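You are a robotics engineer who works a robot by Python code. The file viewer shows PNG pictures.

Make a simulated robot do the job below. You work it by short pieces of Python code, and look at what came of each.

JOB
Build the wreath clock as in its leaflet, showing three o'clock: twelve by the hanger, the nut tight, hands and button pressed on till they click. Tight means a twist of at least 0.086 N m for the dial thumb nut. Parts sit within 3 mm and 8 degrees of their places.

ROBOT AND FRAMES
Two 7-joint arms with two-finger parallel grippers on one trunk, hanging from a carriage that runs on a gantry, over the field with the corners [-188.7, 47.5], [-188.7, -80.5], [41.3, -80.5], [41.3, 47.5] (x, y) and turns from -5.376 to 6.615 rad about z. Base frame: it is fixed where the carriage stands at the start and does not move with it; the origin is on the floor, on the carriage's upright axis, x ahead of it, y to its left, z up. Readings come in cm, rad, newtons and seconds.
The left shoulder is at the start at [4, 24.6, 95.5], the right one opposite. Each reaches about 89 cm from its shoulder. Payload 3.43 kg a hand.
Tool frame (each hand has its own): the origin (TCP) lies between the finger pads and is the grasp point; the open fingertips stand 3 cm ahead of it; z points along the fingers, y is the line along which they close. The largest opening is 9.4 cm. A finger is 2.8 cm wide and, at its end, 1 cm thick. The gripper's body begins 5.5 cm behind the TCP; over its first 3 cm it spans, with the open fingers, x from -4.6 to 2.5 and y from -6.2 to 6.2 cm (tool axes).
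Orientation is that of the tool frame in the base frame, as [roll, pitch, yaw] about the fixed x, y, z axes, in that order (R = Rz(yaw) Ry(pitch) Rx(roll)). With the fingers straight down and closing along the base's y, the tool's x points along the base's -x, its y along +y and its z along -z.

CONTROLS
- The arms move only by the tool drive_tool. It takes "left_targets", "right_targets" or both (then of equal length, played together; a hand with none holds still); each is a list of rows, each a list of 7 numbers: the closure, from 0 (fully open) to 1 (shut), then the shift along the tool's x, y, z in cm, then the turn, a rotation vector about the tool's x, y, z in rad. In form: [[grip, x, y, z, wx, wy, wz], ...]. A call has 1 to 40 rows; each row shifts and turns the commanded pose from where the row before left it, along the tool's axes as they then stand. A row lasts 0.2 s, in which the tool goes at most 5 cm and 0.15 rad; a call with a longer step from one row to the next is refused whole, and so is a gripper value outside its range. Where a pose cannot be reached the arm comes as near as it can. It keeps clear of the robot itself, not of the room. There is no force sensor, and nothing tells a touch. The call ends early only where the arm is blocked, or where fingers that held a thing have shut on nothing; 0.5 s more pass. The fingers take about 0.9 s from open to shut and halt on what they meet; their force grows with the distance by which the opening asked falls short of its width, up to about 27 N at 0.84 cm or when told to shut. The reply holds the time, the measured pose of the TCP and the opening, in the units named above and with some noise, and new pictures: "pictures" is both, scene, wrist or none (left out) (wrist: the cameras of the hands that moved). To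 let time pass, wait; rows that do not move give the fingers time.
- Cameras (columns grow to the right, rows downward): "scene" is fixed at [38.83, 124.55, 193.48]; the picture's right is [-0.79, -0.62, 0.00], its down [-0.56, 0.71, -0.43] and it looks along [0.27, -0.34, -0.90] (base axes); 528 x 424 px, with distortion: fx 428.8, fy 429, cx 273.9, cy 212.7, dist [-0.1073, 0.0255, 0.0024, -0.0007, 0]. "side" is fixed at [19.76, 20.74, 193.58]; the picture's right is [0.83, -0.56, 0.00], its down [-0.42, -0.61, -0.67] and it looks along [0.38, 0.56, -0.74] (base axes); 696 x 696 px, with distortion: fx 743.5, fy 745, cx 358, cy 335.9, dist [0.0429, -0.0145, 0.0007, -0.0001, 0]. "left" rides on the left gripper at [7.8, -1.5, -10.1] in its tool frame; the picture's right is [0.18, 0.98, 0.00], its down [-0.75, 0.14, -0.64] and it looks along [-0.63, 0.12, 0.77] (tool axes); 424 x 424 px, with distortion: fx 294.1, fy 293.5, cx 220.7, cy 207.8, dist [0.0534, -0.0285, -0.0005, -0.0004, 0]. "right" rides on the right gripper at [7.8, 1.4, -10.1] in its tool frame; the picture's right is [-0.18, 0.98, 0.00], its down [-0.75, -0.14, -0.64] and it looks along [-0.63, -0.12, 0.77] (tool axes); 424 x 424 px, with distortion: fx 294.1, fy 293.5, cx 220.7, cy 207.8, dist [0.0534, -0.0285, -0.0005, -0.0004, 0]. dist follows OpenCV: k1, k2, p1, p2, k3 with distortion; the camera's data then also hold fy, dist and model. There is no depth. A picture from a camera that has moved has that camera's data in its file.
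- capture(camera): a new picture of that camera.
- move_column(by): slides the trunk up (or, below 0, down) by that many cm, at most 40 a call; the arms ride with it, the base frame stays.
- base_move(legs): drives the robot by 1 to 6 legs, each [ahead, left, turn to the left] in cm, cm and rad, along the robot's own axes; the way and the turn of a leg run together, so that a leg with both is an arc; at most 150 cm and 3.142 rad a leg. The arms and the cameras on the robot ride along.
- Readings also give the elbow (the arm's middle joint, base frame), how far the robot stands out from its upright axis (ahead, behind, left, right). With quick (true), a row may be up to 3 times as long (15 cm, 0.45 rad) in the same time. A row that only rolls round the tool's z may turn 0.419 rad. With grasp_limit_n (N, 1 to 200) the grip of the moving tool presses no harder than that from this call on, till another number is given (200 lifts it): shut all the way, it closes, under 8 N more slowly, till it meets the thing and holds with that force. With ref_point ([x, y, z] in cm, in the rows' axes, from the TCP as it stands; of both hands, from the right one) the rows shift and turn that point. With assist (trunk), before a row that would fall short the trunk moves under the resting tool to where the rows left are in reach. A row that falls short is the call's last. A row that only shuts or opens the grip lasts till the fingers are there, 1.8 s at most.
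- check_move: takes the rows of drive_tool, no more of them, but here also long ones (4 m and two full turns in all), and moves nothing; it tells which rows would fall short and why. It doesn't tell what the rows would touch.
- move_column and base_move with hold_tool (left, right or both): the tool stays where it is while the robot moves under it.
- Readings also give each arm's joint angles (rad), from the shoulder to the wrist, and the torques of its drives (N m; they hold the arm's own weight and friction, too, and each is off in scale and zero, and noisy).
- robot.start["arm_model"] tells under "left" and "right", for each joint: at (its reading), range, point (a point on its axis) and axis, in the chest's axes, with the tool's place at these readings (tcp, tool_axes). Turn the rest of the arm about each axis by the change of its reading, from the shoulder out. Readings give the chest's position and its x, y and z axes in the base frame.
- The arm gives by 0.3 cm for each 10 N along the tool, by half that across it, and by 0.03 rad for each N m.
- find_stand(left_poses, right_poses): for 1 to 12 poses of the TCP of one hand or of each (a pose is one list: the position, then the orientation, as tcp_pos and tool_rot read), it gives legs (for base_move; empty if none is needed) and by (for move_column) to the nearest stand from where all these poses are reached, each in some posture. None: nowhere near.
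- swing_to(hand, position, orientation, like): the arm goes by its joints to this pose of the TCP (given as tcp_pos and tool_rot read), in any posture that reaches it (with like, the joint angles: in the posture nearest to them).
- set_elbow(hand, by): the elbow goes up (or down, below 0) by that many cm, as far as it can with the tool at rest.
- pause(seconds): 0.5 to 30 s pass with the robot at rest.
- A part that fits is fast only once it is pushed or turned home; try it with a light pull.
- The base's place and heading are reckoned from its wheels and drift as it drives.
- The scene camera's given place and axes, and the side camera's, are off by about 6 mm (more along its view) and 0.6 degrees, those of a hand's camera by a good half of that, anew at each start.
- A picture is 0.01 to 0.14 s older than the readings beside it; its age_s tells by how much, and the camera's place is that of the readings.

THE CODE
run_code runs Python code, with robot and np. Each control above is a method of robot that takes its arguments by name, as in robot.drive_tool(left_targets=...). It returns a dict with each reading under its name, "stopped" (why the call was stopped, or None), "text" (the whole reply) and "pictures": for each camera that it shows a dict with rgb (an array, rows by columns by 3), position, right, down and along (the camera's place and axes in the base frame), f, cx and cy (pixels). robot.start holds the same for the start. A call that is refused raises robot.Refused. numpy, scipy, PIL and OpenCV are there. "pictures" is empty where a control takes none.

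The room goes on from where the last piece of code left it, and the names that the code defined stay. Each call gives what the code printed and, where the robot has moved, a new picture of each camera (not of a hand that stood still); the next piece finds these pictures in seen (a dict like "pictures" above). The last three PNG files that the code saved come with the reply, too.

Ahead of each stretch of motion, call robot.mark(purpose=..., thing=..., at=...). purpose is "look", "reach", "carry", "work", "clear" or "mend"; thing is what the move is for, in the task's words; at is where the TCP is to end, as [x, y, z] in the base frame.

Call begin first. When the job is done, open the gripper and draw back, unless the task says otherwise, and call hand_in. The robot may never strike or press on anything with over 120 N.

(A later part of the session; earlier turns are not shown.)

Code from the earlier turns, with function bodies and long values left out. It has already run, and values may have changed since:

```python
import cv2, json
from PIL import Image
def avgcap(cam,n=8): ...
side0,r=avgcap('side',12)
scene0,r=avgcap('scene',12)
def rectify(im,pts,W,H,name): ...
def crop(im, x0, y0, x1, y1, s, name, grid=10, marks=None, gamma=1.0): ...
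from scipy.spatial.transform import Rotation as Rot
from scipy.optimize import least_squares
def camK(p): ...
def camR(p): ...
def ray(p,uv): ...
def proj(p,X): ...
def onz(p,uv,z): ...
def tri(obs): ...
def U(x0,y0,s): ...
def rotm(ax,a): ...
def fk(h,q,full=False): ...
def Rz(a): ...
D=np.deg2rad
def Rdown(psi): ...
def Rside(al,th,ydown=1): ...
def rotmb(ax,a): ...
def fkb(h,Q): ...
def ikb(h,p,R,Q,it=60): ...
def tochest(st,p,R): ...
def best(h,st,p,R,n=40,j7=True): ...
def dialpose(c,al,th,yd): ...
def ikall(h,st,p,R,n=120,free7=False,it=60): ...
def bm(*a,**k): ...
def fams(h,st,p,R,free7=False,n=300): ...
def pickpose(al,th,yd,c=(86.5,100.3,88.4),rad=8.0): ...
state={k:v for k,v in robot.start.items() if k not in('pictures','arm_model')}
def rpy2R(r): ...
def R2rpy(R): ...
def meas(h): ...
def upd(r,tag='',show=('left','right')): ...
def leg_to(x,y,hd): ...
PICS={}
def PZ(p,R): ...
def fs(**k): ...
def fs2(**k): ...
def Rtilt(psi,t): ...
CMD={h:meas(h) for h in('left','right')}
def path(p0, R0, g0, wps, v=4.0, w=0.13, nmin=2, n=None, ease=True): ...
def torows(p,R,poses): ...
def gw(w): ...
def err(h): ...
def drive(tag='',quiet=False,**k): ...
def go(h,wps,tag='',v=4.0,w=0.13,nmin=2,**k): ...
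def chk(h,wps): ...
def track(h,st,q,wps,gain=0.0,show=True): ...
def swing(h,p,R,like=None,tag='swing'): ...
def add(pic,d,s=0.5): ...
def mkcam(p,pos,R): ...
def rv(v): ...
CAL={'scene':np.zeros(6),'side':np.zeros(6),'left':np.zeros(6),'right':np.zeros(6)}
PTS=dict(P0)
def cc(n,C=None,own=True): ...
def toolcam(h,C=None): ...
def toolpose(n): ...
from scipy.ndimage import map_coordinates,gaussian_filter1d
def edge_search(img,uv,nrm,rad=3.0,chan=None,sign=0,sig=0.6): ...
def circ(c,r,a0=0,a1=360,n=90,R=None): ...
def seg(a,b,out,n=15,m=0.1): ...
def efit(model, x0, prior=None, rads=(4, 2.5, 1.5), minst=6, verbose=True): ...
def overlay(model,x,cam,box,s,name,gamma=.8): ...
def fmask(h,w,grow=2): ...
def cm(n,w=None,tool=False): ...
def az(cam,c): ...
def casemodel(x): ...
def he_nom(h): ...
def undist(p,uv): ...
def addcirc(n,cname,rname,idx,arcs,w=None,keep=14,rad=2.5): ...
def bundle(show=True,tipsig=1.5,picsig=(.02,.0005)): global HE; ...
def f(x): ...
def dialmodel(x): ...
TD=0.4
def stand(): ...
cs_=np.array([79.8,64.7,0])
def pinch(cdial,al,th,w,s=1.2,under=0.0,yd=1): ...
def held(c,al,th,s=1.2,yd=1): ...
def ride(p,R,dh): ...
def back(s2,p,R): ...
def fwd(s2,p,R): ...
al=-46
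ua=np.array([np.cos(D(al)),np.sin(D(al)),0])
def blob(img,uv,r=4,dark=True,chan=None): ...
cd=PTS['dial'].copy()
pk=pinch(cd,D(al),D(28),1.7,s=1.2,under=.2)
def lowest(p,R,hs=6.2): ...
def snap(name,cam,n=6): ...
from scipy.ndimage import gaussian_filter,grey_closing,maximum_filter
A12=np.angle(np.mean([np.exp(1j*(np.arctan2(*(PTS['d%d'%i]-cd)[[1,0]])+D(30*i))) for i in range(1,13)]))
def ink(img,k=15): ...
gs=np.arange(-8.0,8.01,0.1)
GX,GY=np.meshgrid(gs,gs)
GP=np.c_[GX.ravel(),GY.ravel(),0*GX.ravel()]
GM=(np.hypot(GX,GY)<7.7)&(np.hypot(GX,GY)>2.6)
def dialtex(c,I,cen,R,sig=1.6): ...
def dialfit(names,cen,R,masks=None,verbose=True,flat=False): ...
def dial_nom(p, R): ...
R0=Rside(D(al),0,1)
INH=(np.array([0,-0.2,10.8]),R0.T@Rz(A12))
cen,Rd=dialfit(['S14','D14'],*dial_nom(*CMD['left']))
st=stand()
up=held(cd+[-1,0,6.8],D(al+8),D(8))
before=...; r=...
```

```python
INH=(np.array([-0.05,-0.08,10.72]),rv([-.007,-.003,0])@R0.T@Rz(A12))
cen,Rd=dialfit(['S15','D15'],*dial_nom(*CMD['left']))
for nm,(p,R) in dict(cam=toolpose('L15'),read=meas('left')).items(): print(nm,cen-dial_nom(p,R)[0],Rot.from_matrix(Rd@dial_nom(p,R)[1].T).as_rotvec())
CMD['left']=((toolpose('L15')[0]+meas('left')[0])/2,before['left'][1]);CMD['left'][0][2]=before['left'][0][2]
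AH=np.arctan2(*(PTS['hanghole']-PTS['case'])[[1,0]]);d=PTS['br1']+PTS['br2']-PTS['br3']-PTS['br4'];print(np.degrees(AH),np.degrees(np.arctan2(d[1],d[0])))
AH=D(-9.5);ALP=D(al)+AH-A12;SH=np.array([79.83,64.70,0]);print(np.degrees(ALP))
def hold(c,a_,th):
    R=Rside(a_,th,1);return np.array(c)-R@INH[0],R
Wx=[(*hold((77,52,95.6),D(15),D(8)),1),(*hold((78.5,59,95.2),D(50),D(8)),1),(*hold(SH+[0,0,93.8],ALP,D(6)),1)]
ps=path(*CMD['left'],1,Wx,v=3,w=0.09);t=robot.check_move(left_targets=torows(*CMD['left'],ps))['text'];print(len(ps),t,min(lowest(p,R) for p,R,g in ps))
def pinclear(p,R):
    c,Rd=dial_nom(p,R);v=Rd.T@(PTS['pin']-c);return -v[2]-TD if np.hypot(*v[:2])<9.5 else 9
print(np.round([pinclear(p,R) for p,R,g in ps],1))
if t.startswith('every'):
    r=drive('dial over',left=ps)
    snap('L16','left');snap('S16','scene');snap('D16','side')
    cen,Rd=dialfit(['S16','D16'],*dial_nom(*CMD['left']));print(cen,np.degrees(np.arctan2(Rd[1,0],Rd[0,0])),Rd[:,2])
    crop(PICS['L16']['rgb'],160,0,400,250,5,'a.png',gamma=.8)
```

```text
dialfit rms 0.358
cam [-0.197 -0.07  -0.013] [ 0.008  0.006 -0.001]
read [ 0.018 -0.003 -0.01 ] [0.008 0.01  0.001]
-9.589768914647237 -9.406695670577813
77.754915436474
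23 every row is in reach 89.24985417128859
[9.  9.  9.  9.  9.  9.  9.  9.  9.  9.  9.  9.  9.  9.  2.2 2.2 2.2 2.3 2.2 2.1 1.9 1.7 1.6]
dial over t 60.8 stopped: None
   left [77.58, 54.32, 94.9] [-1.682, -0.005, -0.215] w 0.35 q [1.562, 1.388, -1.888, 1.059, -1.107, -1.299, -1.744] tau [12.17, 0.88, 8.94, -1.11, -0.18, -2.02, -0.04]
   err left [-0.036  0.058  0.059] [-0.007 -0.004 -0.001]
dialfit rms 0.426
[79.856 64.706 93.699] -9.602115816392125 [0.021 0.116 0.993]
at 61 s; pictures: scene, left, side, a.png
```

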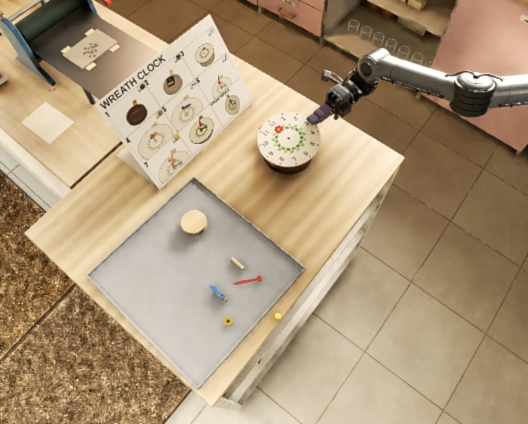

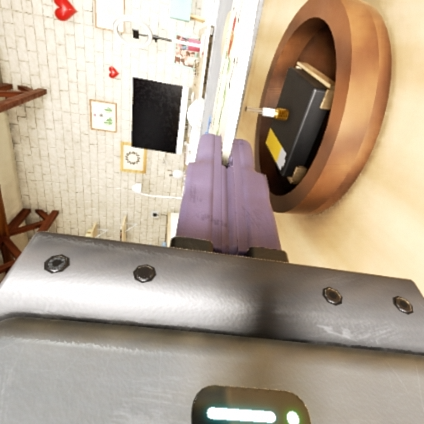

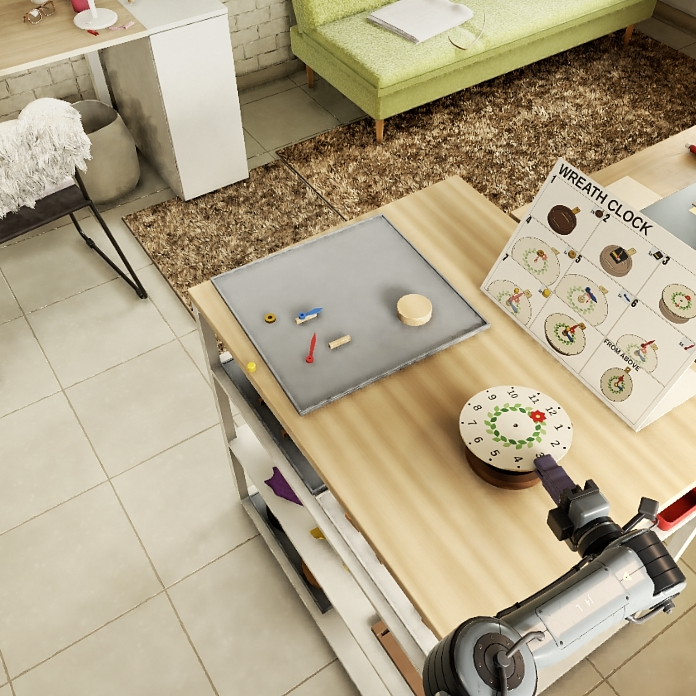

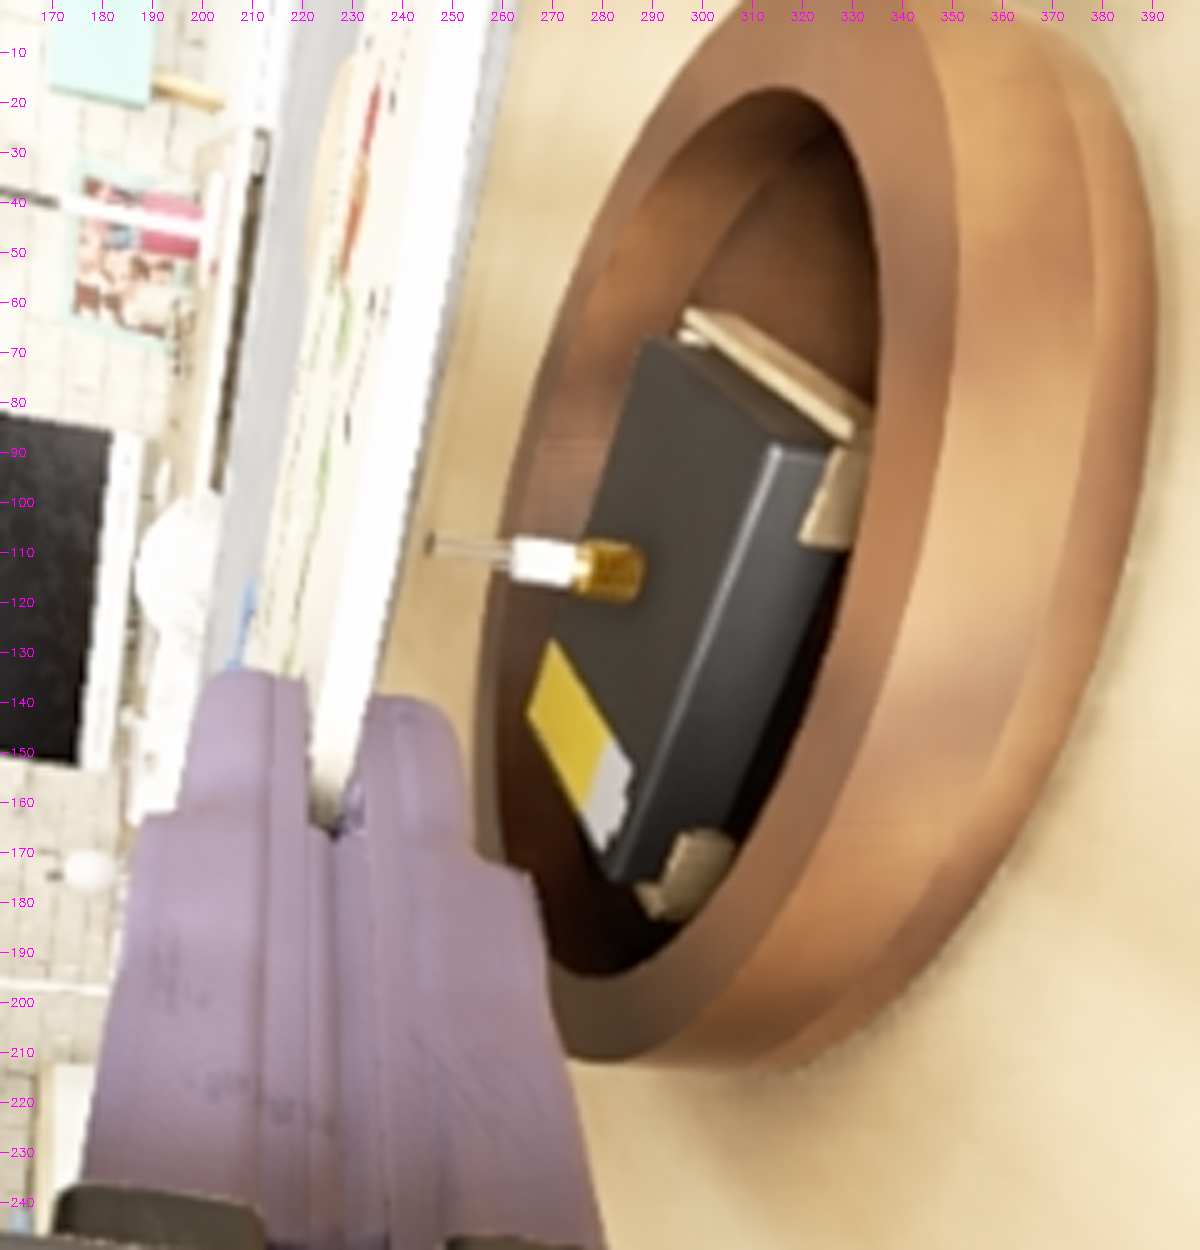

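```python
HEfix={h:he_nom(h) for h in('left','right')};print(HEfix['left'][0])
def he_nom(h): return HEfix[h]
HE=dict(HEfix)
def fuse(n):
    p=PICS[n];h=p['cam']
    if h not in('left','right') or 'raw' in p: return
    t,R=toolpose(n);p['raw']=(t,R);t2=np.array(p['state'][h+'_tcp_pos']);R2=rpy2R(p['state'][h+'_tool_rot'])
    Rm=Rot.from_matrix([R,R2]).mean().as_matrix();tm=(t+t2)/2;q=mkcam(p,tm+Rm@HE[h][0],Rm@HE[h][1]);p.update(q)
for n in PICS: fuse(n)
def snap(name,cam,n=6):
    p,_=avgcap(cam,n);p['cam']=cam;p['state']=dict(state);p['cmd']=CMD.get(cam);PICS[name]=p;fuse(name);return p
bundle.__defaults__=(True,1.0,(.07,.0015))
for k in [k for k in CAL if k.startswith('pic')]: CAL[k]*=0
a=U(160,0,5)
add('L16',{'pin':a(429,545),'br1':a(684,306),'cb1':a(553,639),'cb2':a(526,712)},0.4)
a2=U(130,10,6);add('L11',{'cb1':a2(299,753),'cb2':a2(288,864)},0.3)
a2=U(140,50,7);add('L10',{'cb1':a2(186,1010),'cb2':a2(172,1155)},0.4)
a2=U(470,410,12);add('D12',{'cb1':a2(262,312),'cb2':a2(168,351),'pin':a2(521,270)},0.5)
add('L13',{'d2':blob(PICS['L13']['rgb'],(226.7,61.4),7),'d3':blob(PICS['L13']['rgb'],(221.8,162.2),5),'dialc':blob(PICS['L13']['rgb'],(162.7,98.6),8),'flower':(166,23.4),'d9':(128.1,62.2),'d8':(133,116.5),'d7':(142.6,162.3),'d6':(157.4,199)},0.3)
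A=az(cc('L16'),PTS['case']);addcirc('L16','case','caseR',0,[(A+90,A+270,{})]);addcirc('L16','case','caseR',1,[(A-100,A+100,{})])
bundle(show=['dial','case','caseR','pin','cb1','cb2','br1'])
c=cc('L16');P=PTS['pin']
M=[(*proj(c,[P[0],P[1],PTS['case'][2]+h_])[0],(255,0,0)) for h_ in np.arange(0,3.6,.5)]
for h_,r_ in((0,.4),(.8,.4),(1.0,.3),(2,.3),(3.3,.18)): M+=[(*u,(0,0,255)) for u in proj(c,circ([P[0],P[1],PTS['case'][2]+h_],r_,0,360,17)[0])]
crop(c['rgb'],238,98,295,128,22,'a.png',grid=5,marks=M)
c=cc('L13');M=[(*u,(0,0,255)) for u in proj(c,circ(PTS['dial'],.42,0,360,25)[0])];crop(c['rgb'],150,86,176,112,24,'b.png',grid=5,marks=M)
cen,Rd=dialfit(['S16','D16'],cen,Rd);print(cen,np.degrees(np.arctan2(Rd[1,0],Rd[0,0])))
def tp(n):
    c=cc(n);tc=toolcam(c['cam']);R=camR(c)@camR(tc).T;return c['position']-R@tc['position'],R
print('via hand',dial_nom(*tp('L16'))[0]);t,R=tp('L13');print('dial at pinch',Rside(D(al),0,1).T@(PTS['dial']-t-3*R[:,2]))
```

```text
[  7.772  -1.453 -10.091]
cost 261.2122331182366 1593
scene [-0.776  0.071  0.144  0.009  0.011  0.001] +- [0.402 0.452 0.191 0.004 0.003 0.002]
side [-0.079  0.352  0.269 -0.005 -0.004 -0.004] +- [0.302 0.312 0.196 0.002 0.002 0.002]
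left [-0.033  0.122 -0.142  0.     0.003 -0.005] +- [0.028 0.031 0.052 0.001 0.001 0.001]
right [-0.334  0.335  1.22  -0.004 -0.001 -0.002] +- [0.094 0.096 0.073 0.006 0.006 0.004]
e0 [ 0.101 -0.016 -0.   ] +- [0.286 0.382 0.011]
e1 [-0.02   0.108 -0.001] +- [0.159 0.188 0.002]
{'L0': 0.0, 'L1': 0.2, 'L10': 0.9, 'L11': 1.5, 'L12': 0.9, 'L13': 0.6, 'L16': 0.8, 'L2': 1.2, 'L3': 0.6, 'L4': 0.6, 'L6': 0.2, 'L6b': 0.5, 'L9': 0.9}
left tips [[1.2, -0.2], [1.1, 1.1], [-0.7, -0.2], [-1.1, 1.1], [1.0, -0.7], [-1.3, -1.0]]
right tips [[-0.2, -0.8], [1.1, 1.2], [-0.4, -1.0], [-0.3, 1.3]]
br1 [83.478 67.368 87.772] [0.04 0.04 0.06] {'D0': [-0.0, -0.3], 'L1': [-0.6, 0.3], 'L10': [-0.0, 0.1], 'L11': [0.2, -0.1], 'L16': [0.6, -0.5], 'L2': [-0.1, -0.2], 'L6b': [0.3, 0.1], 'L9': [-0.1, 0.9], 'S0': [-0.3, 0.0]}
pin [79.815 64.738 91.748] [0.04 0.04 0.05] {'D12': [-0.1, -0.0], 'L10': [-0.1, -0.1], 'L11': [0.1, 0.2], 'L16': [0.1, -0.2]}
cb1 [78.179 67.596 88.528] [0.04 0.04 0.06] {'D12': [-0.2, 0.2], 'L10': [-0.0, -0.7], 'L11': [0.0, 0.4], 'L16': [-0.2, -0.1]}
cb2 [76.801 67.826 88.583] [0.04 0.04 0.06] {'D12': [0.5, -0.4], 'L10': [0.1, -0.4], 'L11': [-0.1, 0.3], 'L16': [-0.0, 0.1]}
case [79.838 64.778 88.502] [0.04 0.03 0.05] {}
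caseR [7.448 6.138 0.   ] [ 0.01  0.01 50.  ] {}
dial [85.76  99.395 88.913] [0.04 0.04 0.06] {}
dialfit rms 0.427
[79.841 64.766 93.739] -9.612163875029045
via hand [79.795 64.677 93.707]
dial at pinch [-0.006 -0.415  7.695]
at 61 s; pictures: a.png, b.png
```

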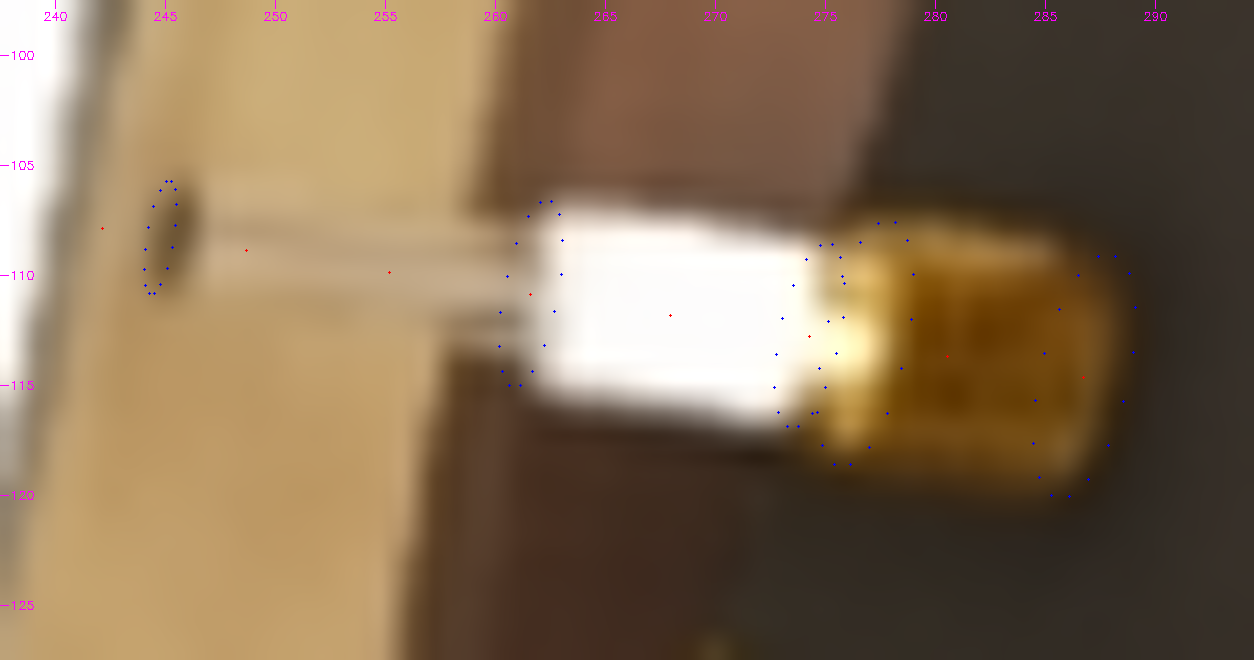

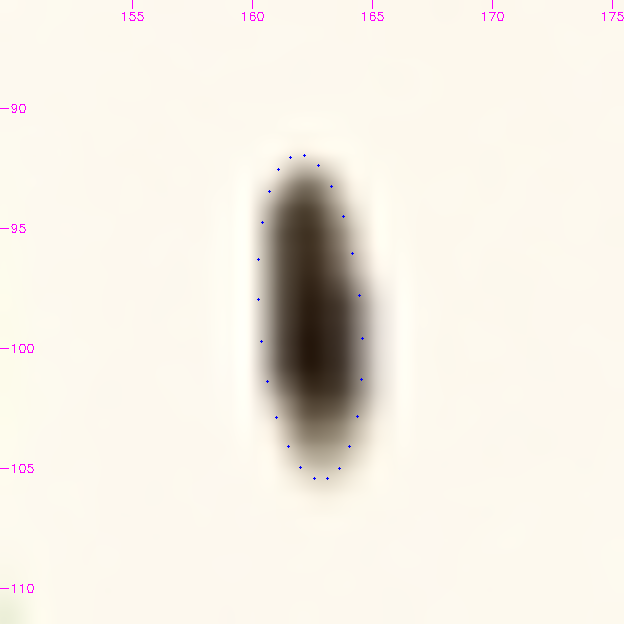

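```python
SH=np.array([79.83,64.74,0])
Wx=[(*hold(SH+[0,0,92.0],ALP,D(6.5)),1),(*hold(SH+[0,0,90.25],ALP,D(8)),1)]
print([lowest(*w[:2]) for w in Wx])
r=go('left',Wx,'dial down',v=0.5,w=0.05)
snap('L17','left');snap('S17','scene');snap('D17','side')
cen,Rd=dialfit(['S17','D17'],*dial_nom(*CMD['left']));print(cen,np.degrees(np.arctan2(Rd[1,0],Rd[0,0])),Rd[:,2],'hole bottom',cen-TD*Rd[:,2])
crop(PICS['L17']['rgb'],180,60,290,190,9,'a.png',gamma=1.3)
crop(PICS['D17']['rgb'],450,390,580,495,9,'b.png')
```

```text
[np.float64(87.59652487366648), np.float64(86.2885042258752)]
dial down t 62.8 stopped: None
   left [77.62, 54.36, 91.74] [-1.711, 0.006, -0.217] w 0.35 q [1.48, 1.346, -1.887, 1.007, -1.086, -1.232, -1.702] tau [12.27, 2.25, 8.08, -1.85, -0.13, -1.82, -0.06]
   err left [-0.005  0.016  0.077] [ 0.001  0.006 -0.003]
dialfit rms 0.36
[79.878 64.702 90.256] -9.679123531502949 [0.038 0.146 0.989] hole bottom [79.863 64.644 89.86 ]
at 63 s; pictures: scene, left, side, a.png, b.png
```

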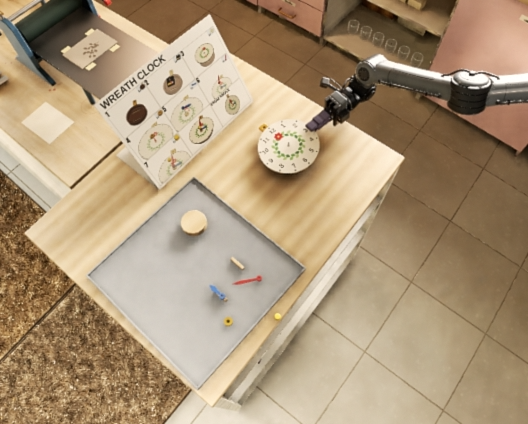

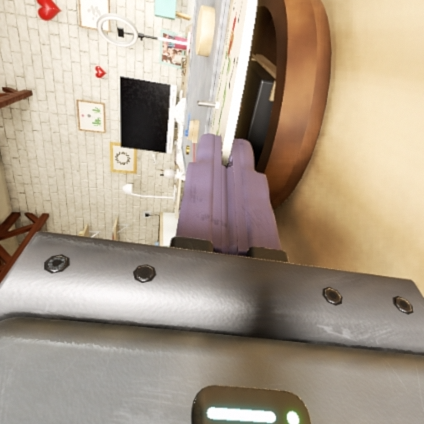

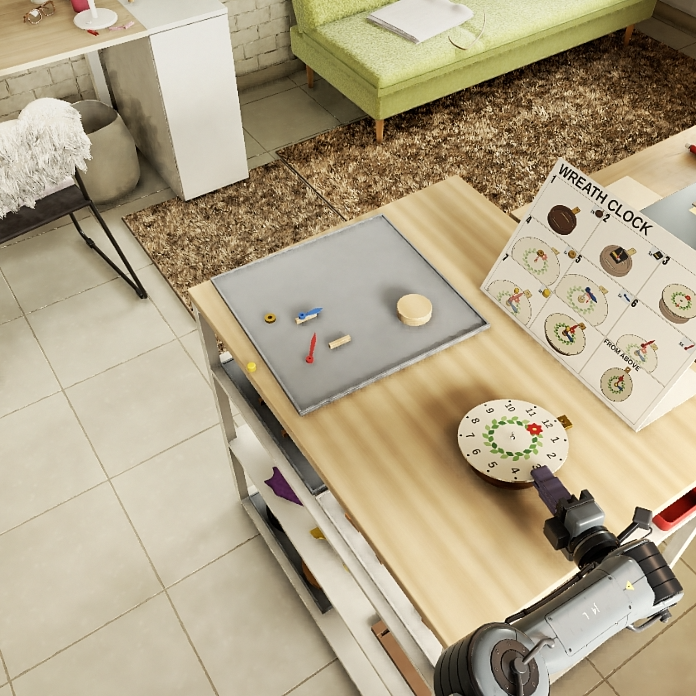

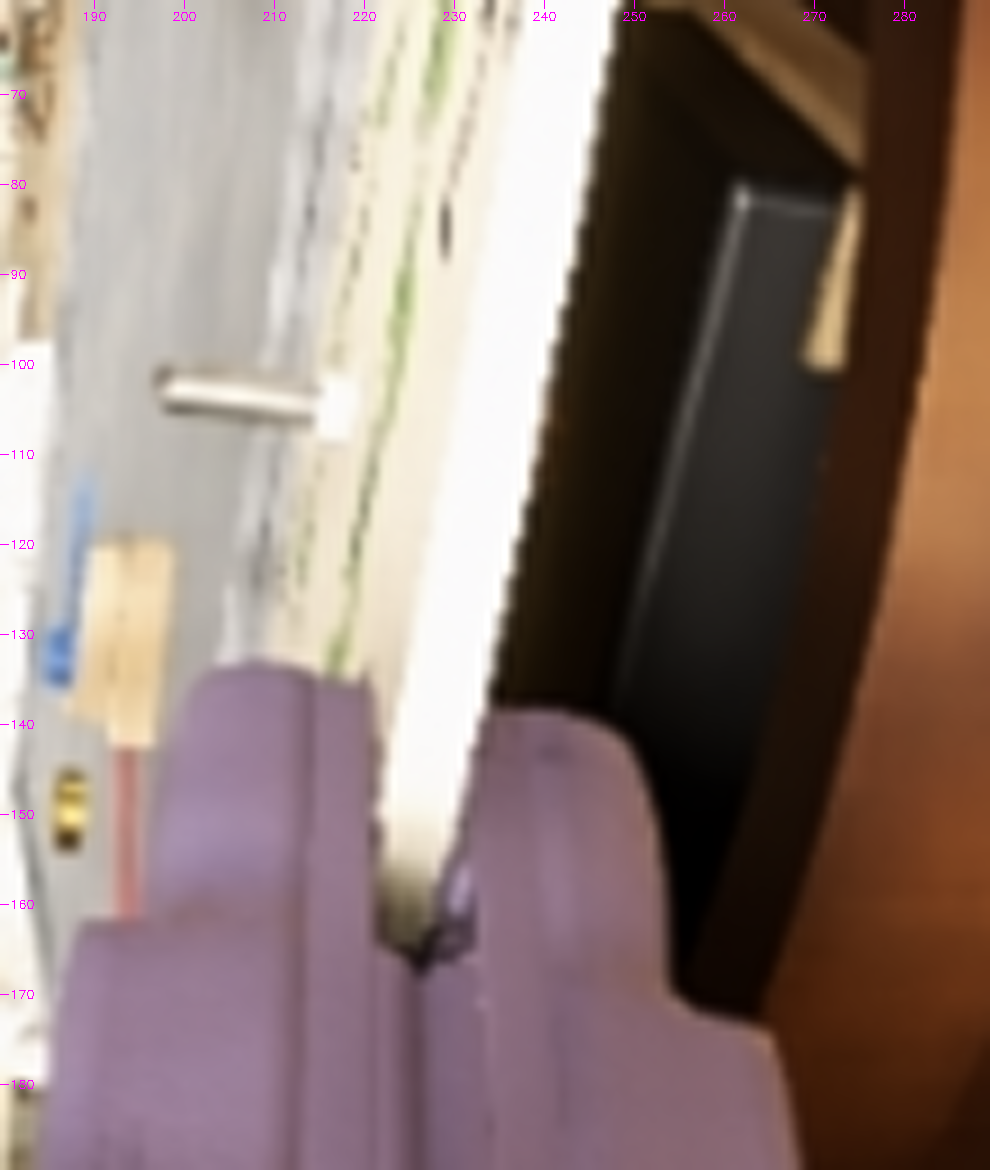

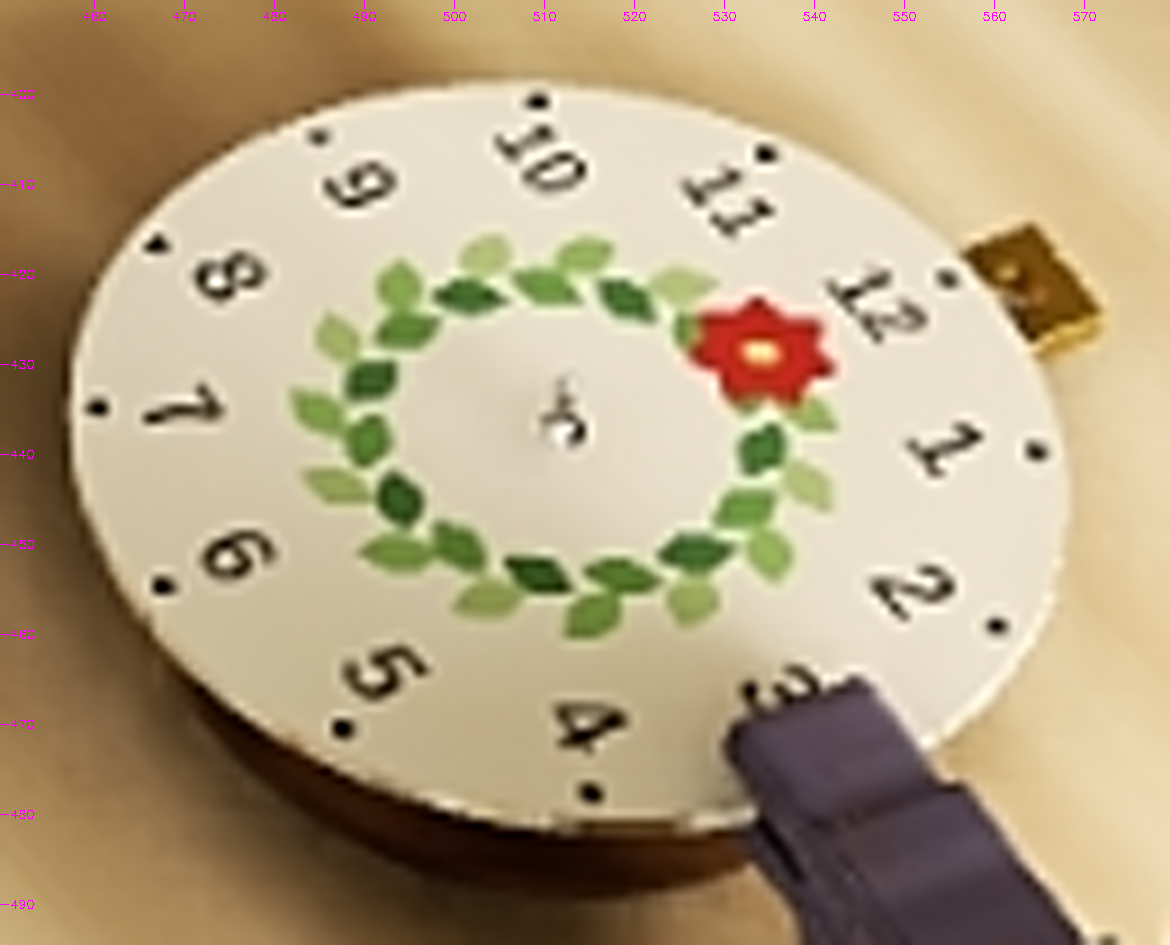

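```python
ub=np.array([np.cos(ALP),np.sin(ALP),0]);ZC=88.5
def laypose(phi,th,s=1.28,w=None):
    R=Rside(ALP,th,1);corner=SH-ub*9*np.cos(phi)+[0,0,ZC+(7.45/np.cos(phi)+9)*np.sin(phi)]
    w=w or TD/np.cos(th-phi)+s*np.tan(max(0,th-phi))-.05
    return corner+R[:,2]*(s-3)-R[:,1]*w/2,R
# present pose in this model, with the hole's bottom where it was measured
p_now=laypose(D(8.7),D(8))[0];hb=cen-TD*Rd[:,2];offs=CMD['left'][0]-p_now;print(offs)
offs[:2]+=(PTS['pin']-hb)[:2]*0.85;offs[2]-=hb[2]-(ZC+7.45*np.tan(D(8.7)));print(offs)
Wx=[]
for ph,th in((8.5,8.5),(6,13),(3,18.5),(0,24)):
    p,R=laypose(D(ph),D(th));Wx.append((p+offs*[1,1,ph/8.5]+[0,0,-.08*(ph==0)],R,1));print(Wx[-1][0],lowest(*Wx[-1][:2]))
chk('left',Wx)
r=go('left',Wx,'lay dial',v=0.35,w=0.03,grasp_limit_n=10)
snap('L18','left');snap('S18','scene');snap('D18','side')
cen,Rd=dialfit(['S18','D18'],SH+[0,0,89],Rz(AH));print(cen,np.degrees(np.arctan2(Rd[1,0],Rd[0,0])),Rd[:,2])
crop(PICS['L18']['rgb'],110,0,310,200,6,'a.png',gamma=1.0)
crop(PICS['D18']['rgb'],450,390,580,495,9,'b.png')
```

```text
[ 0.038 -0.061  0.249]
[-0.003  0.019  0.029]
[77.583 54.423 91.4  ] 86.08066386968349
[77.585 54.43  90.879] 86.07557358449355
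[77.599 54.493 90.259] 86.12432149560469
[77.626 54.619 89.557] 86.1301295407506
every row is in reach
lay dial t 65.4 stopped: None
   left [77.68, 54.62, 89.87] [-1.99, -0.003, -0.216] w 0.84 q [1.508, 1.384, -1.808, 0.99, -1.119, -0.99, -1.78] tau [10.57, 3.58, 7.15, -1.44, -0.15, -0.07, 0.01]
   err left [0.054 0.001 0.313] [-0.001 -0.003 -0.002]
dialfit rms 0.409
[79.879 64.854 88.93 ] -9.542667531493965 [-0.002 -0.003  1.   ]
at 65 s; pictures: scene, left, side, a.png, b.png
```

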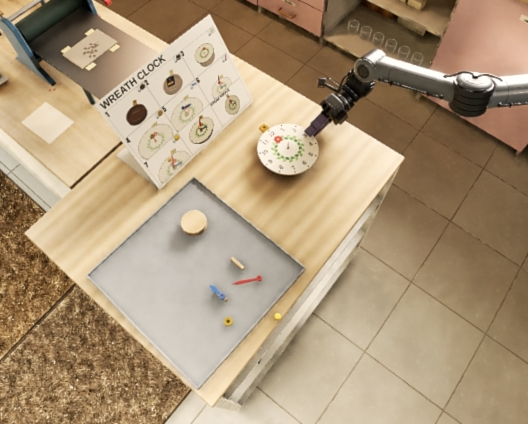

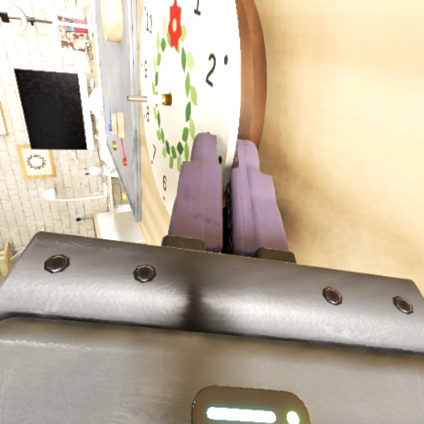

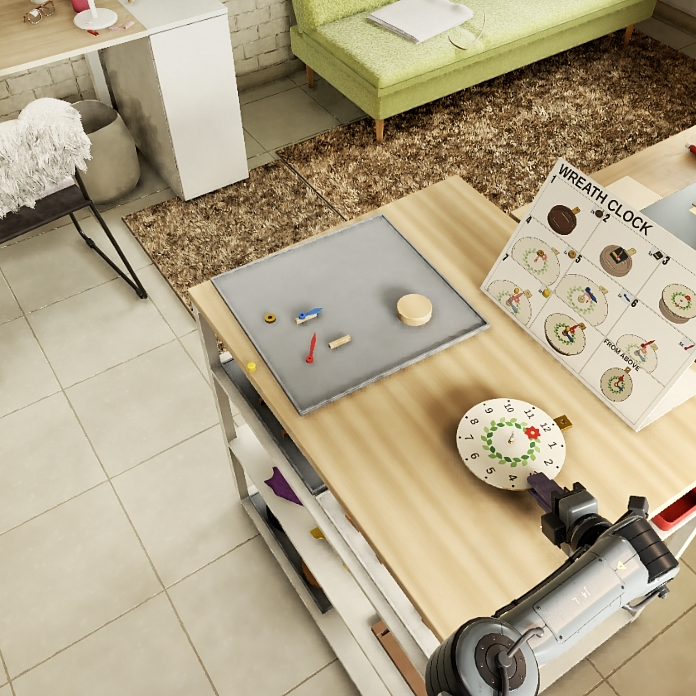

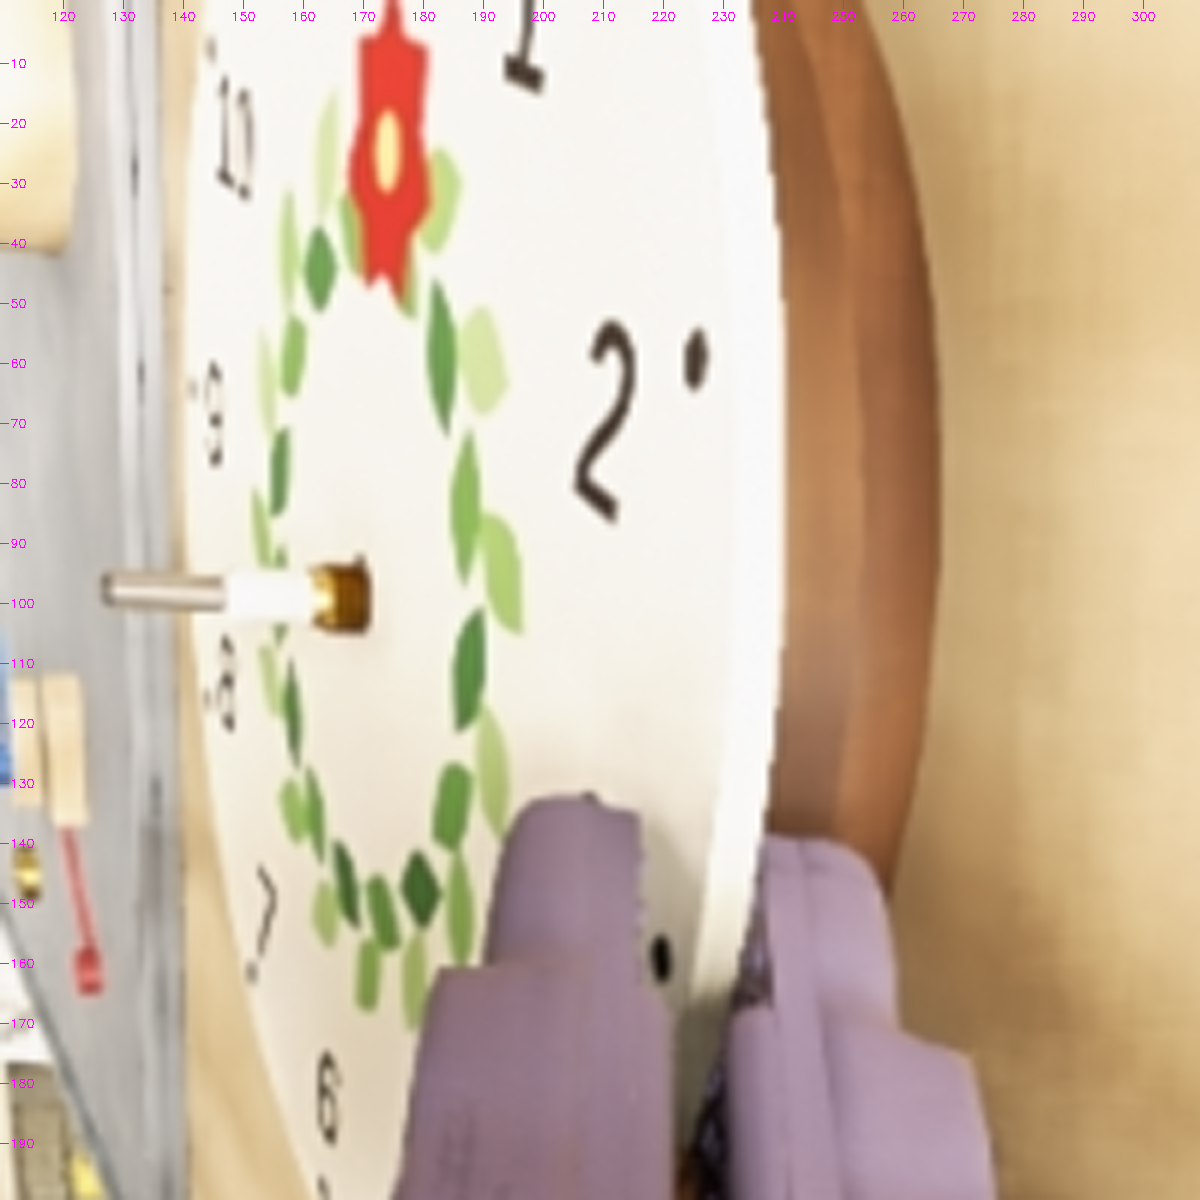

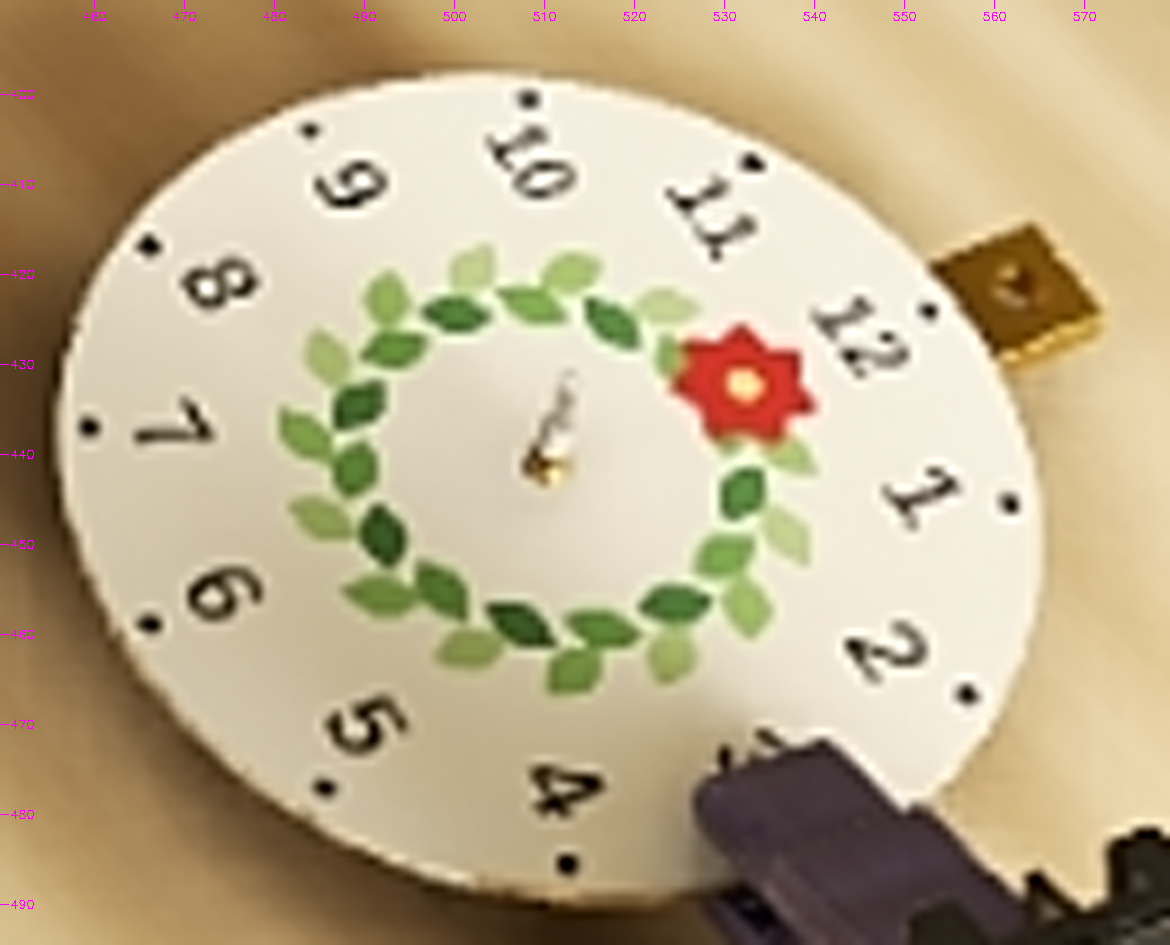

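```python
def ortho(c,cen,half,s,name=None,R=np.eye(3),gamma=1):
    g=np.arange(-half,half,1/s)+.5/s;X,Y=np.meshgrid(g,-g);uv=proj(c,np.array(cen)+np.c_[X.ravel(),Y.ravel(),0*X.ravel()]@R.T).astype(np.float32)
    a=cv2.remap(np.float32(c['rgb']),uv[:,0].reshape(X.shape),uv[:,1].reshape(X.shape),cv2.INTER_CUBIC);a=np.ascontiguousarray((255*(np.clip(a,0,255)/255)**gamma).astype(np.uint8))
    for v in np.arange(-int(half),int(half)+.1,.5):
        for u in np.arange(-int(half),int(half)+.1,.5): cv2.circle(a,(int((u+half)*s),int((half-v)*s)),2 if u==0 and v==0 else 1,(255,0,255),-1)
    if name: Image.fromarray(a).save(name)
    return a
print({k:PTS[k].round(2) for k in('nut','hourhub','hourtip','minhub','mintip','button','mv1','mv1b','n1')})
c3=cc('L3');Image.fromarray(np.concatenate([ortho(c3,PTS[k],1.6,130) for k in('nut','hourhub','minhub')],1)).save('a.png')
P,T,O_=circ(PTS['nut'],1.2,0,358,180);uv=proj(c3,P);n=proj(c3,P+.01*O_)-uv;n/=np.linalg.norm(n,axis=1)[:,None]
e,s_=edge_search(c3['rgb'],uv,n,2.5,[.7,.3,-1],-1);X=np.array([onz(c3,u,PTS['nut'][2]) for u in e])-PTS['nut'];rr=np.hypot(X[:,0],X[:,1]);aa=np.arctan2(X[:,1],X[:,0])
print(rr.mean(),[(k,round(abs(np.mean((rr-rr.mean())*np.exp(1j*k*aa))),4),round(np.degrees(np.angle(np.mean((rr-rr.mean())*np.exp(1j*k*aa))))/k,1)) for k in(8,10,12,14,16,18)])
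st=stand();s2=(16,46.8,-0.42,st[3]);p0,R0_=CMD['left']
pre=back(s2,(60.5,112.5,99),Rdown(D(100)));print(pre[0])
Wx=[(p0-3.5*ub+[0,0,.3],R0_),(p0-5*ub+[-2,0,6],Rside(ALP,D(35),1)),((63,52,99),Rside(ALP+D(20),D(70),1)),((57,55,99),Rdown(D(55))),pre]
W2=[((61.3,113.8,89.7),Rdown(D(100))),((62,112,96),Rdown(D(105))),((71,89,97),Rdown(D(150))),((79.85,64.8,96),Rdown(D(190))),((79.85,64.8,92),Rdown(D(190)))]+[((79.85,64.8,92),Rdown(D(a_))) for a_ in(100,10,-80,-140)]
track('left',st,state['left_joint angles'],Wx+[back(s2,*w) for w in W2],0.15);chk('left',Wx+[back(s2,*w) for w in W2])
```

```text
{'nut': array([ 61.27, 113.78,  87.13]), 'hourhub': array([ 66.36, 109.99,  88.08]), 'hourtip': array([ 70.94, 109.72,  87.66]), 'minhub': array([ 62.21, 100.42,  87.13]), 'mintip': array([ 66.84, 105.95,  86.63]), 'button': array([ 52.48, 105.19,  86.92]), 'mv1': array([ 68.35, 125.59,  88.09]), 'mv1b': array([ 68.34, 125.59,  86.56]), 'n1': array([78.48, 76.21, 87.6 ])}
1.0842241071123742 [(8, np.float64(0.0013), np.float64(-20.0)), (10, np.float64(0.0002), np.float64(5.4)), (12, np.float64(0.0037), np.float64(-9.7)), (14, np.float64(0.0003), np.float64(-5.8)), (16, np.float64(0.0004), np.float64(11.0)), (18, np.float64(0.0001), np.float64(9.1))]
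[54.651 53.435 99.   ]
   [76.9 51.2 89.9] [ 1.5   1.37 -1.77  1.07 -1.29 -1.04 -1.61] err 0.000 margin 0.18
   [74.6 49.7 95.6] [ 2.31  1.39 -2.47  1.19 -1.46 -0.79 -1.56] err 0.022 margin 0.00
   [63. 52. 99.] [ 2.35  1.35 -2.47  0.54 -1.46 -0.11 -1.86] err 0.340 margin 0.00
   [57. 55. 99.] [ 2.35  1.41 -2.51  0.29 -1.46  0.14 -1.29] err 0.438 margin 0.00
   [54.7 53.4 99. ] [ 2.35  1.43 -2.52  0.3  -1.46  0.14 -0.56] err 0.511 margin 0.00
   [55.5 54.7 89.7] [ 2.35  1.55 -2.54  0.5  -1.46  0.14 -0.46] err 0.491 margin 0.00
   [56.1 52.9 96. ] [ 2.35  1.46 -2.53  0.44 -1.46  0.14 -0.36] err 0.440 margin 0.00
   [63.9 29.4 97. ] [ 2.35  1.25 -2.54  1.3  -1.46  0.31  1.41] err 0.481 margin 0.00
   [71.4  4.8 96. ] [ 2.24  0.91 -2.31  1.56 -1.4   0.39  2.7 ] err 0.354 margin 0.00
   [71.4  4.8 92. ] [ 2.16  0.93 -2.29  1.57 -1.34  0.34  2.72] err 0.000 margin 0.08
   [71.4  4.8 92. ] [ 2.17  0.93 -2.31  1.58 -1.32  0.34  1.15] err 0.000 margin 0.13
   [71.4  4.8 92. ] [ 2.17  0.93 -2.31  1.58 -1.32  0.34 -0.42] err 0.000 margin 0.14
   [71.4  4.8 92. ] [ 2.17  0.93 -2.31  1.58 -1.32  0.34 -1.99] err 0.000 margin 0.14
   [71.4  4.8 92. ] [ 2.28  0.86 -2.51  1.61 -1.19  0.43 -2.98] err 0.000 margin 0.02
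left hand would fall short: row 3, 4, 5, 6, 7, 8, 9, 10, 11, 12, 13, 14 (row 3: joint 6, 7 at its end (1 is at the shoulder); short by 6.2 cm and 0.349 rad; another posture of the arm reaches the last pose; with assist the robot looks for a place from which the rows are in reach)
at 65 s; pictures: scene, side, a.png
```

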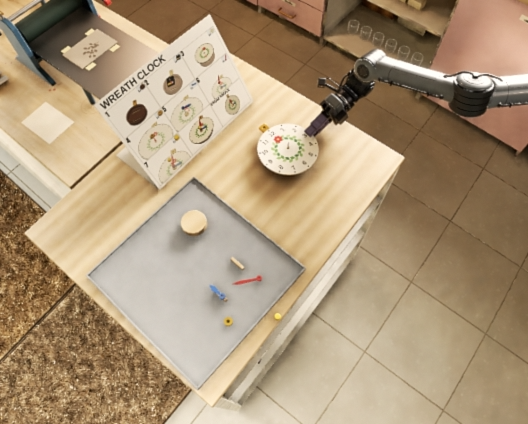

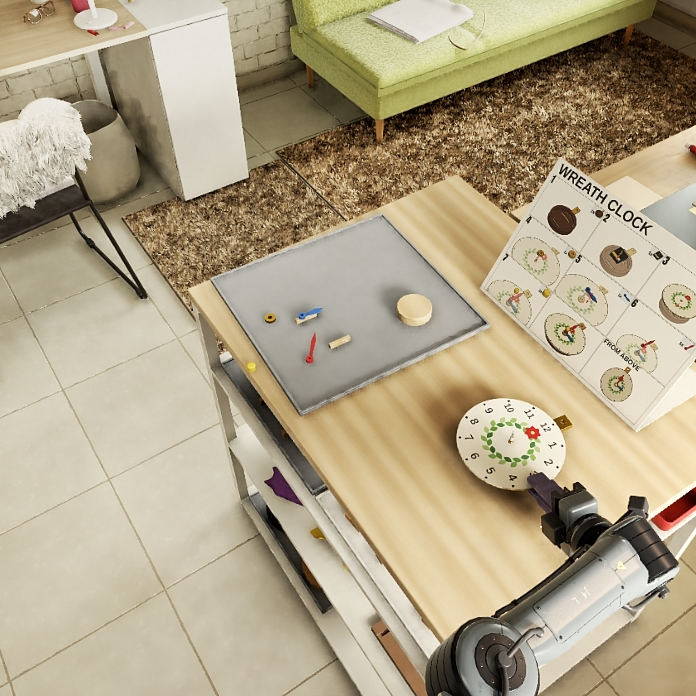

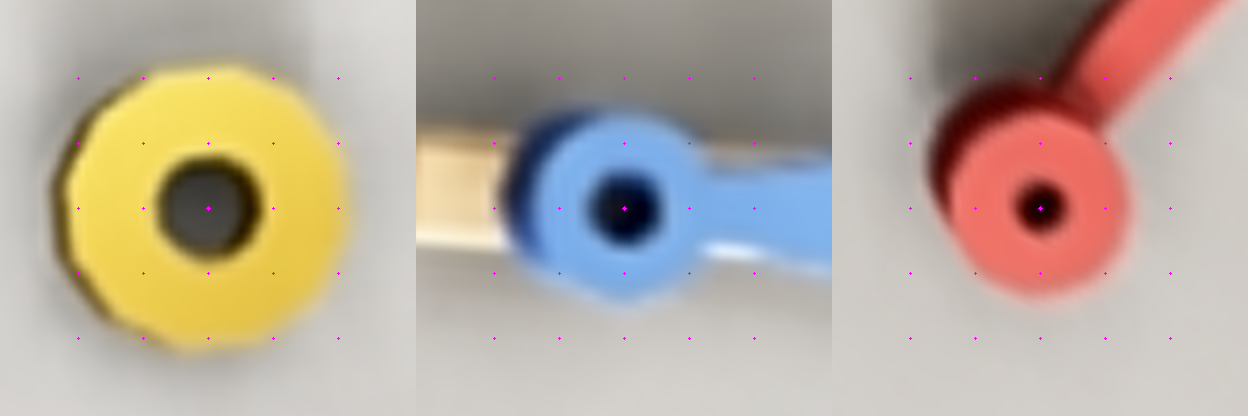

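```python
for zc in(113,117):
  s2=(16,46.8,-0.42,zc);dz=zc-st[3]
  pre=back(s2,(60.5,112.5,99+dz),Rdown(D(95.3)))
  W2=[((61.3,113.8,89.7),Rdown(D(95.3))),((62,112,96),Rdown(D(105))),((71,89,97),Rdown(D(150))),((79.85,64.8,96),Rdown(D(185))),((79.85,64.8,92),Rdown(D(185)))]+[((79.85,64.8,92),Rdown(D(a_))) for a_ in(100,10,-80,-140)]
  for nm,mids in dict(a=[((73,49.5,94),Rside(D(60),D(27),1)),((65,50,98),Rside(D(25),D(45),1)),((58,52,99),Rdown(D(-30))),((56,53,99),Rdown(D(30)))],
                    b=[((73,49.5,94),Rside(D(65),D(27),1)),((65,51,98),Rside(D(50),D(45),1)),((58,53,99),Rdown(D(-20))),((56,53,99),Rdown(D(40)))],
                    c=[((70,51,94),Rside(D(70),D(24),1)),((60,54,98),Rside(D(65),D(40),1)),((56,54,99),Rdown(D(10)))]).items():
    Wx=[(p0-3*ub+[0,0,.3],R0_)]+mids+[pre];Wall=Wx+[back(s2,*w) for w in W2]
    qq,e=track('left',st,state['left_joint angles'],Wall[:-4],0.15,show=False);print(zc,nm,qq.round(2),round(e,3),end=' ');chk('left',Wall)
```

```text
113 a [-0.79  2.34  0.49  1.63 -1.08  0.48  2.74] 0.0 every row is in reach
113 b [-0.79  2.34  0.49  1.63 -1.08  0.48  2.74] 0.0 every row is in reach
113 c [-0.79  2.34  0.49  1.63 -1.08  0.48  2.74] 0.0 every row is in reach
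117 a [-0.89  2.32  0.52  1.62 -1.03  0.42  2.75] 0.0 every row is in reach
117 b [-0.89  2.32  0.52  1.62 -1.03  0.42  2.75] 0.0 every row is in reach
117 c [-0.89  2.32  0.52  1.62 -1.03  0.42  2.75] 0.0 every row is in reach
at 65 s; pictures: scene, side
```

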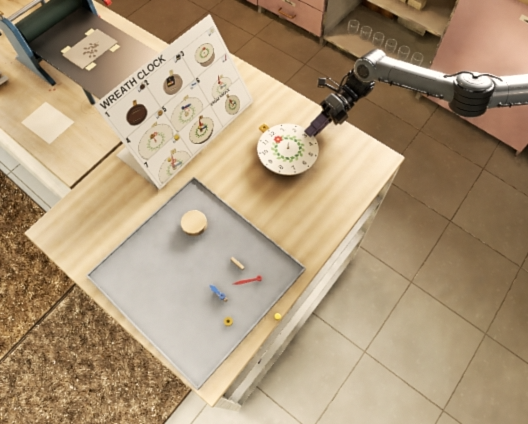

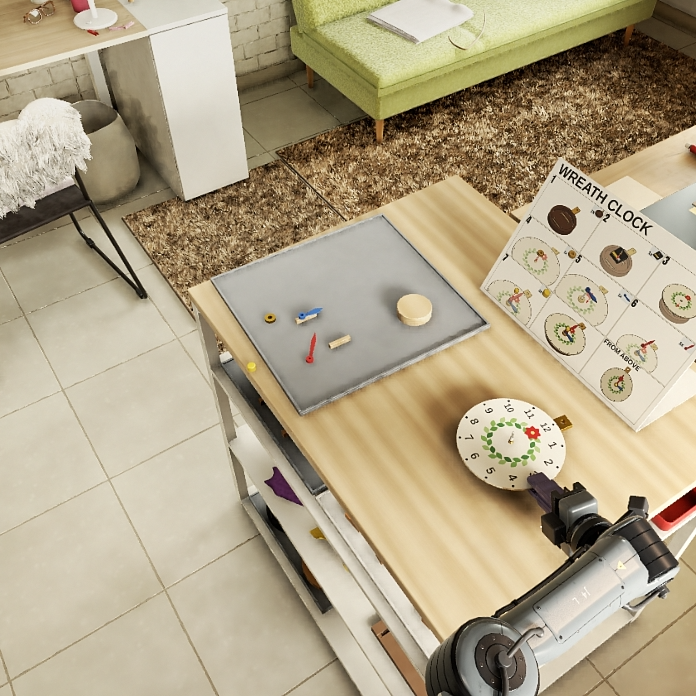

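```python
def steady(aR,th,h_,yd=1,rr=6.8,c=None):
    c=np.array([79.87,64.83,88.92]) if c is None else c
    R=Rside(aR,th,yd);pt=c-rr*np.array([np.cos(aR),np.sin(aR),0])+[0,0,h_];return pt-R@[0,yd*0.9,2.85],R
for hd in(-0.42,-0.3):
    print(hd);fams('right',(16,46.8,hd,113),*steady(D(60),D(30),0))
s2=(16,46.8,-0.42,st[3]);pre=back(s2,(60.5,112.5,99),Rdown(D(95.3)))
robot.mark(purpose='clear',thing='dial',at=[float(v) for v in p0-3*ub])
p1=p0+[0,0,.3];g2=gw(1.7)
ps=[(p1,R0_,1.0),(p1,R0_,g2)]+path(p1,R0_,g2,[(p1-3*ub,R0_,g2)],v=1.2)
r=drive('release dial',left=ps)
if not r['stopped']:
    robot.mark(purpose='reach',thing='dial thumb nut',at=[61.27,113.78,89.7])
    g3=gw(3.6)
    Wx=[((73,49.5,94),Rside(D(65),D(27),1),g2),((65,51,98),Rside(D(50),D(45),1),g3),((58,53,99),Rdown(D(-20)),g3),((56,53,99),Rdown(D(40)),g3),(*pre,g3)]
    ps=path(*CMD['left'],g2,Wx,v=3.5,w=0.13);t=robot.check_move(left_targets=torows(*CMD['left'],ps))['text'];print(len(ps),t)
    if t.startswith('every'): r=drive('upright',left=ps,grasp_limit_n=200)
snap('S19','scene');snap('D19','side')
cen,Rd=dialfit(['S19','D19'],SH+[0,0,89],Rz(AH));print(cen,np.degrees(np.arctan2(Rd[1,0],Rd[0,0])),Rd[:,2])
```

```text
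-0.42
      [ 1.41 -0.18 -1.62  1.1  -0.46  0.09 -0.21] 0.22 [ 43.  18. 108.]
-0.3
      [ 1.39 -0.01 -1.58  1.25 -0.47 -0.01 -0.2 ] 0.39 [ 45.  16. 107.]
release dial t 67.1 stopped: None
   left [77.05, 51.72, 89.91] [-1.992, -0.003, -0.217] w 1.74 q [1.503, 1.377, -1.772, 1.066, -1.255, -1.035, -1.649] tau [11.94, 1.23, 9.13, -1.08, -0.27, -1.5, -0.02]
   err left [0.06  0.033 0.053] [-0.003 -0.002 -0.003]
27 every row is in reach
upright t 72.8 stopped: None
   left [54.84, 53.46, 99.04] [3.138, 0.005, 1.609] w 3.63 q [0.44, 2.217, -1.021, 1.37, -1.208, 0.663, -0.019] tau [2.19, 19.98, 8.05, -4.53, -0.4, -0.18, -0.18]
   err left [0.189 0.025 0.04 ] [-0.005 -0.004 -0.   ]
dialfit rms 0.799
[79.852 64.889 89.   ] -9.563589004535448 [ 0.    -0.002  1.   ]
at 73 s; pictures: scene, left, side
```

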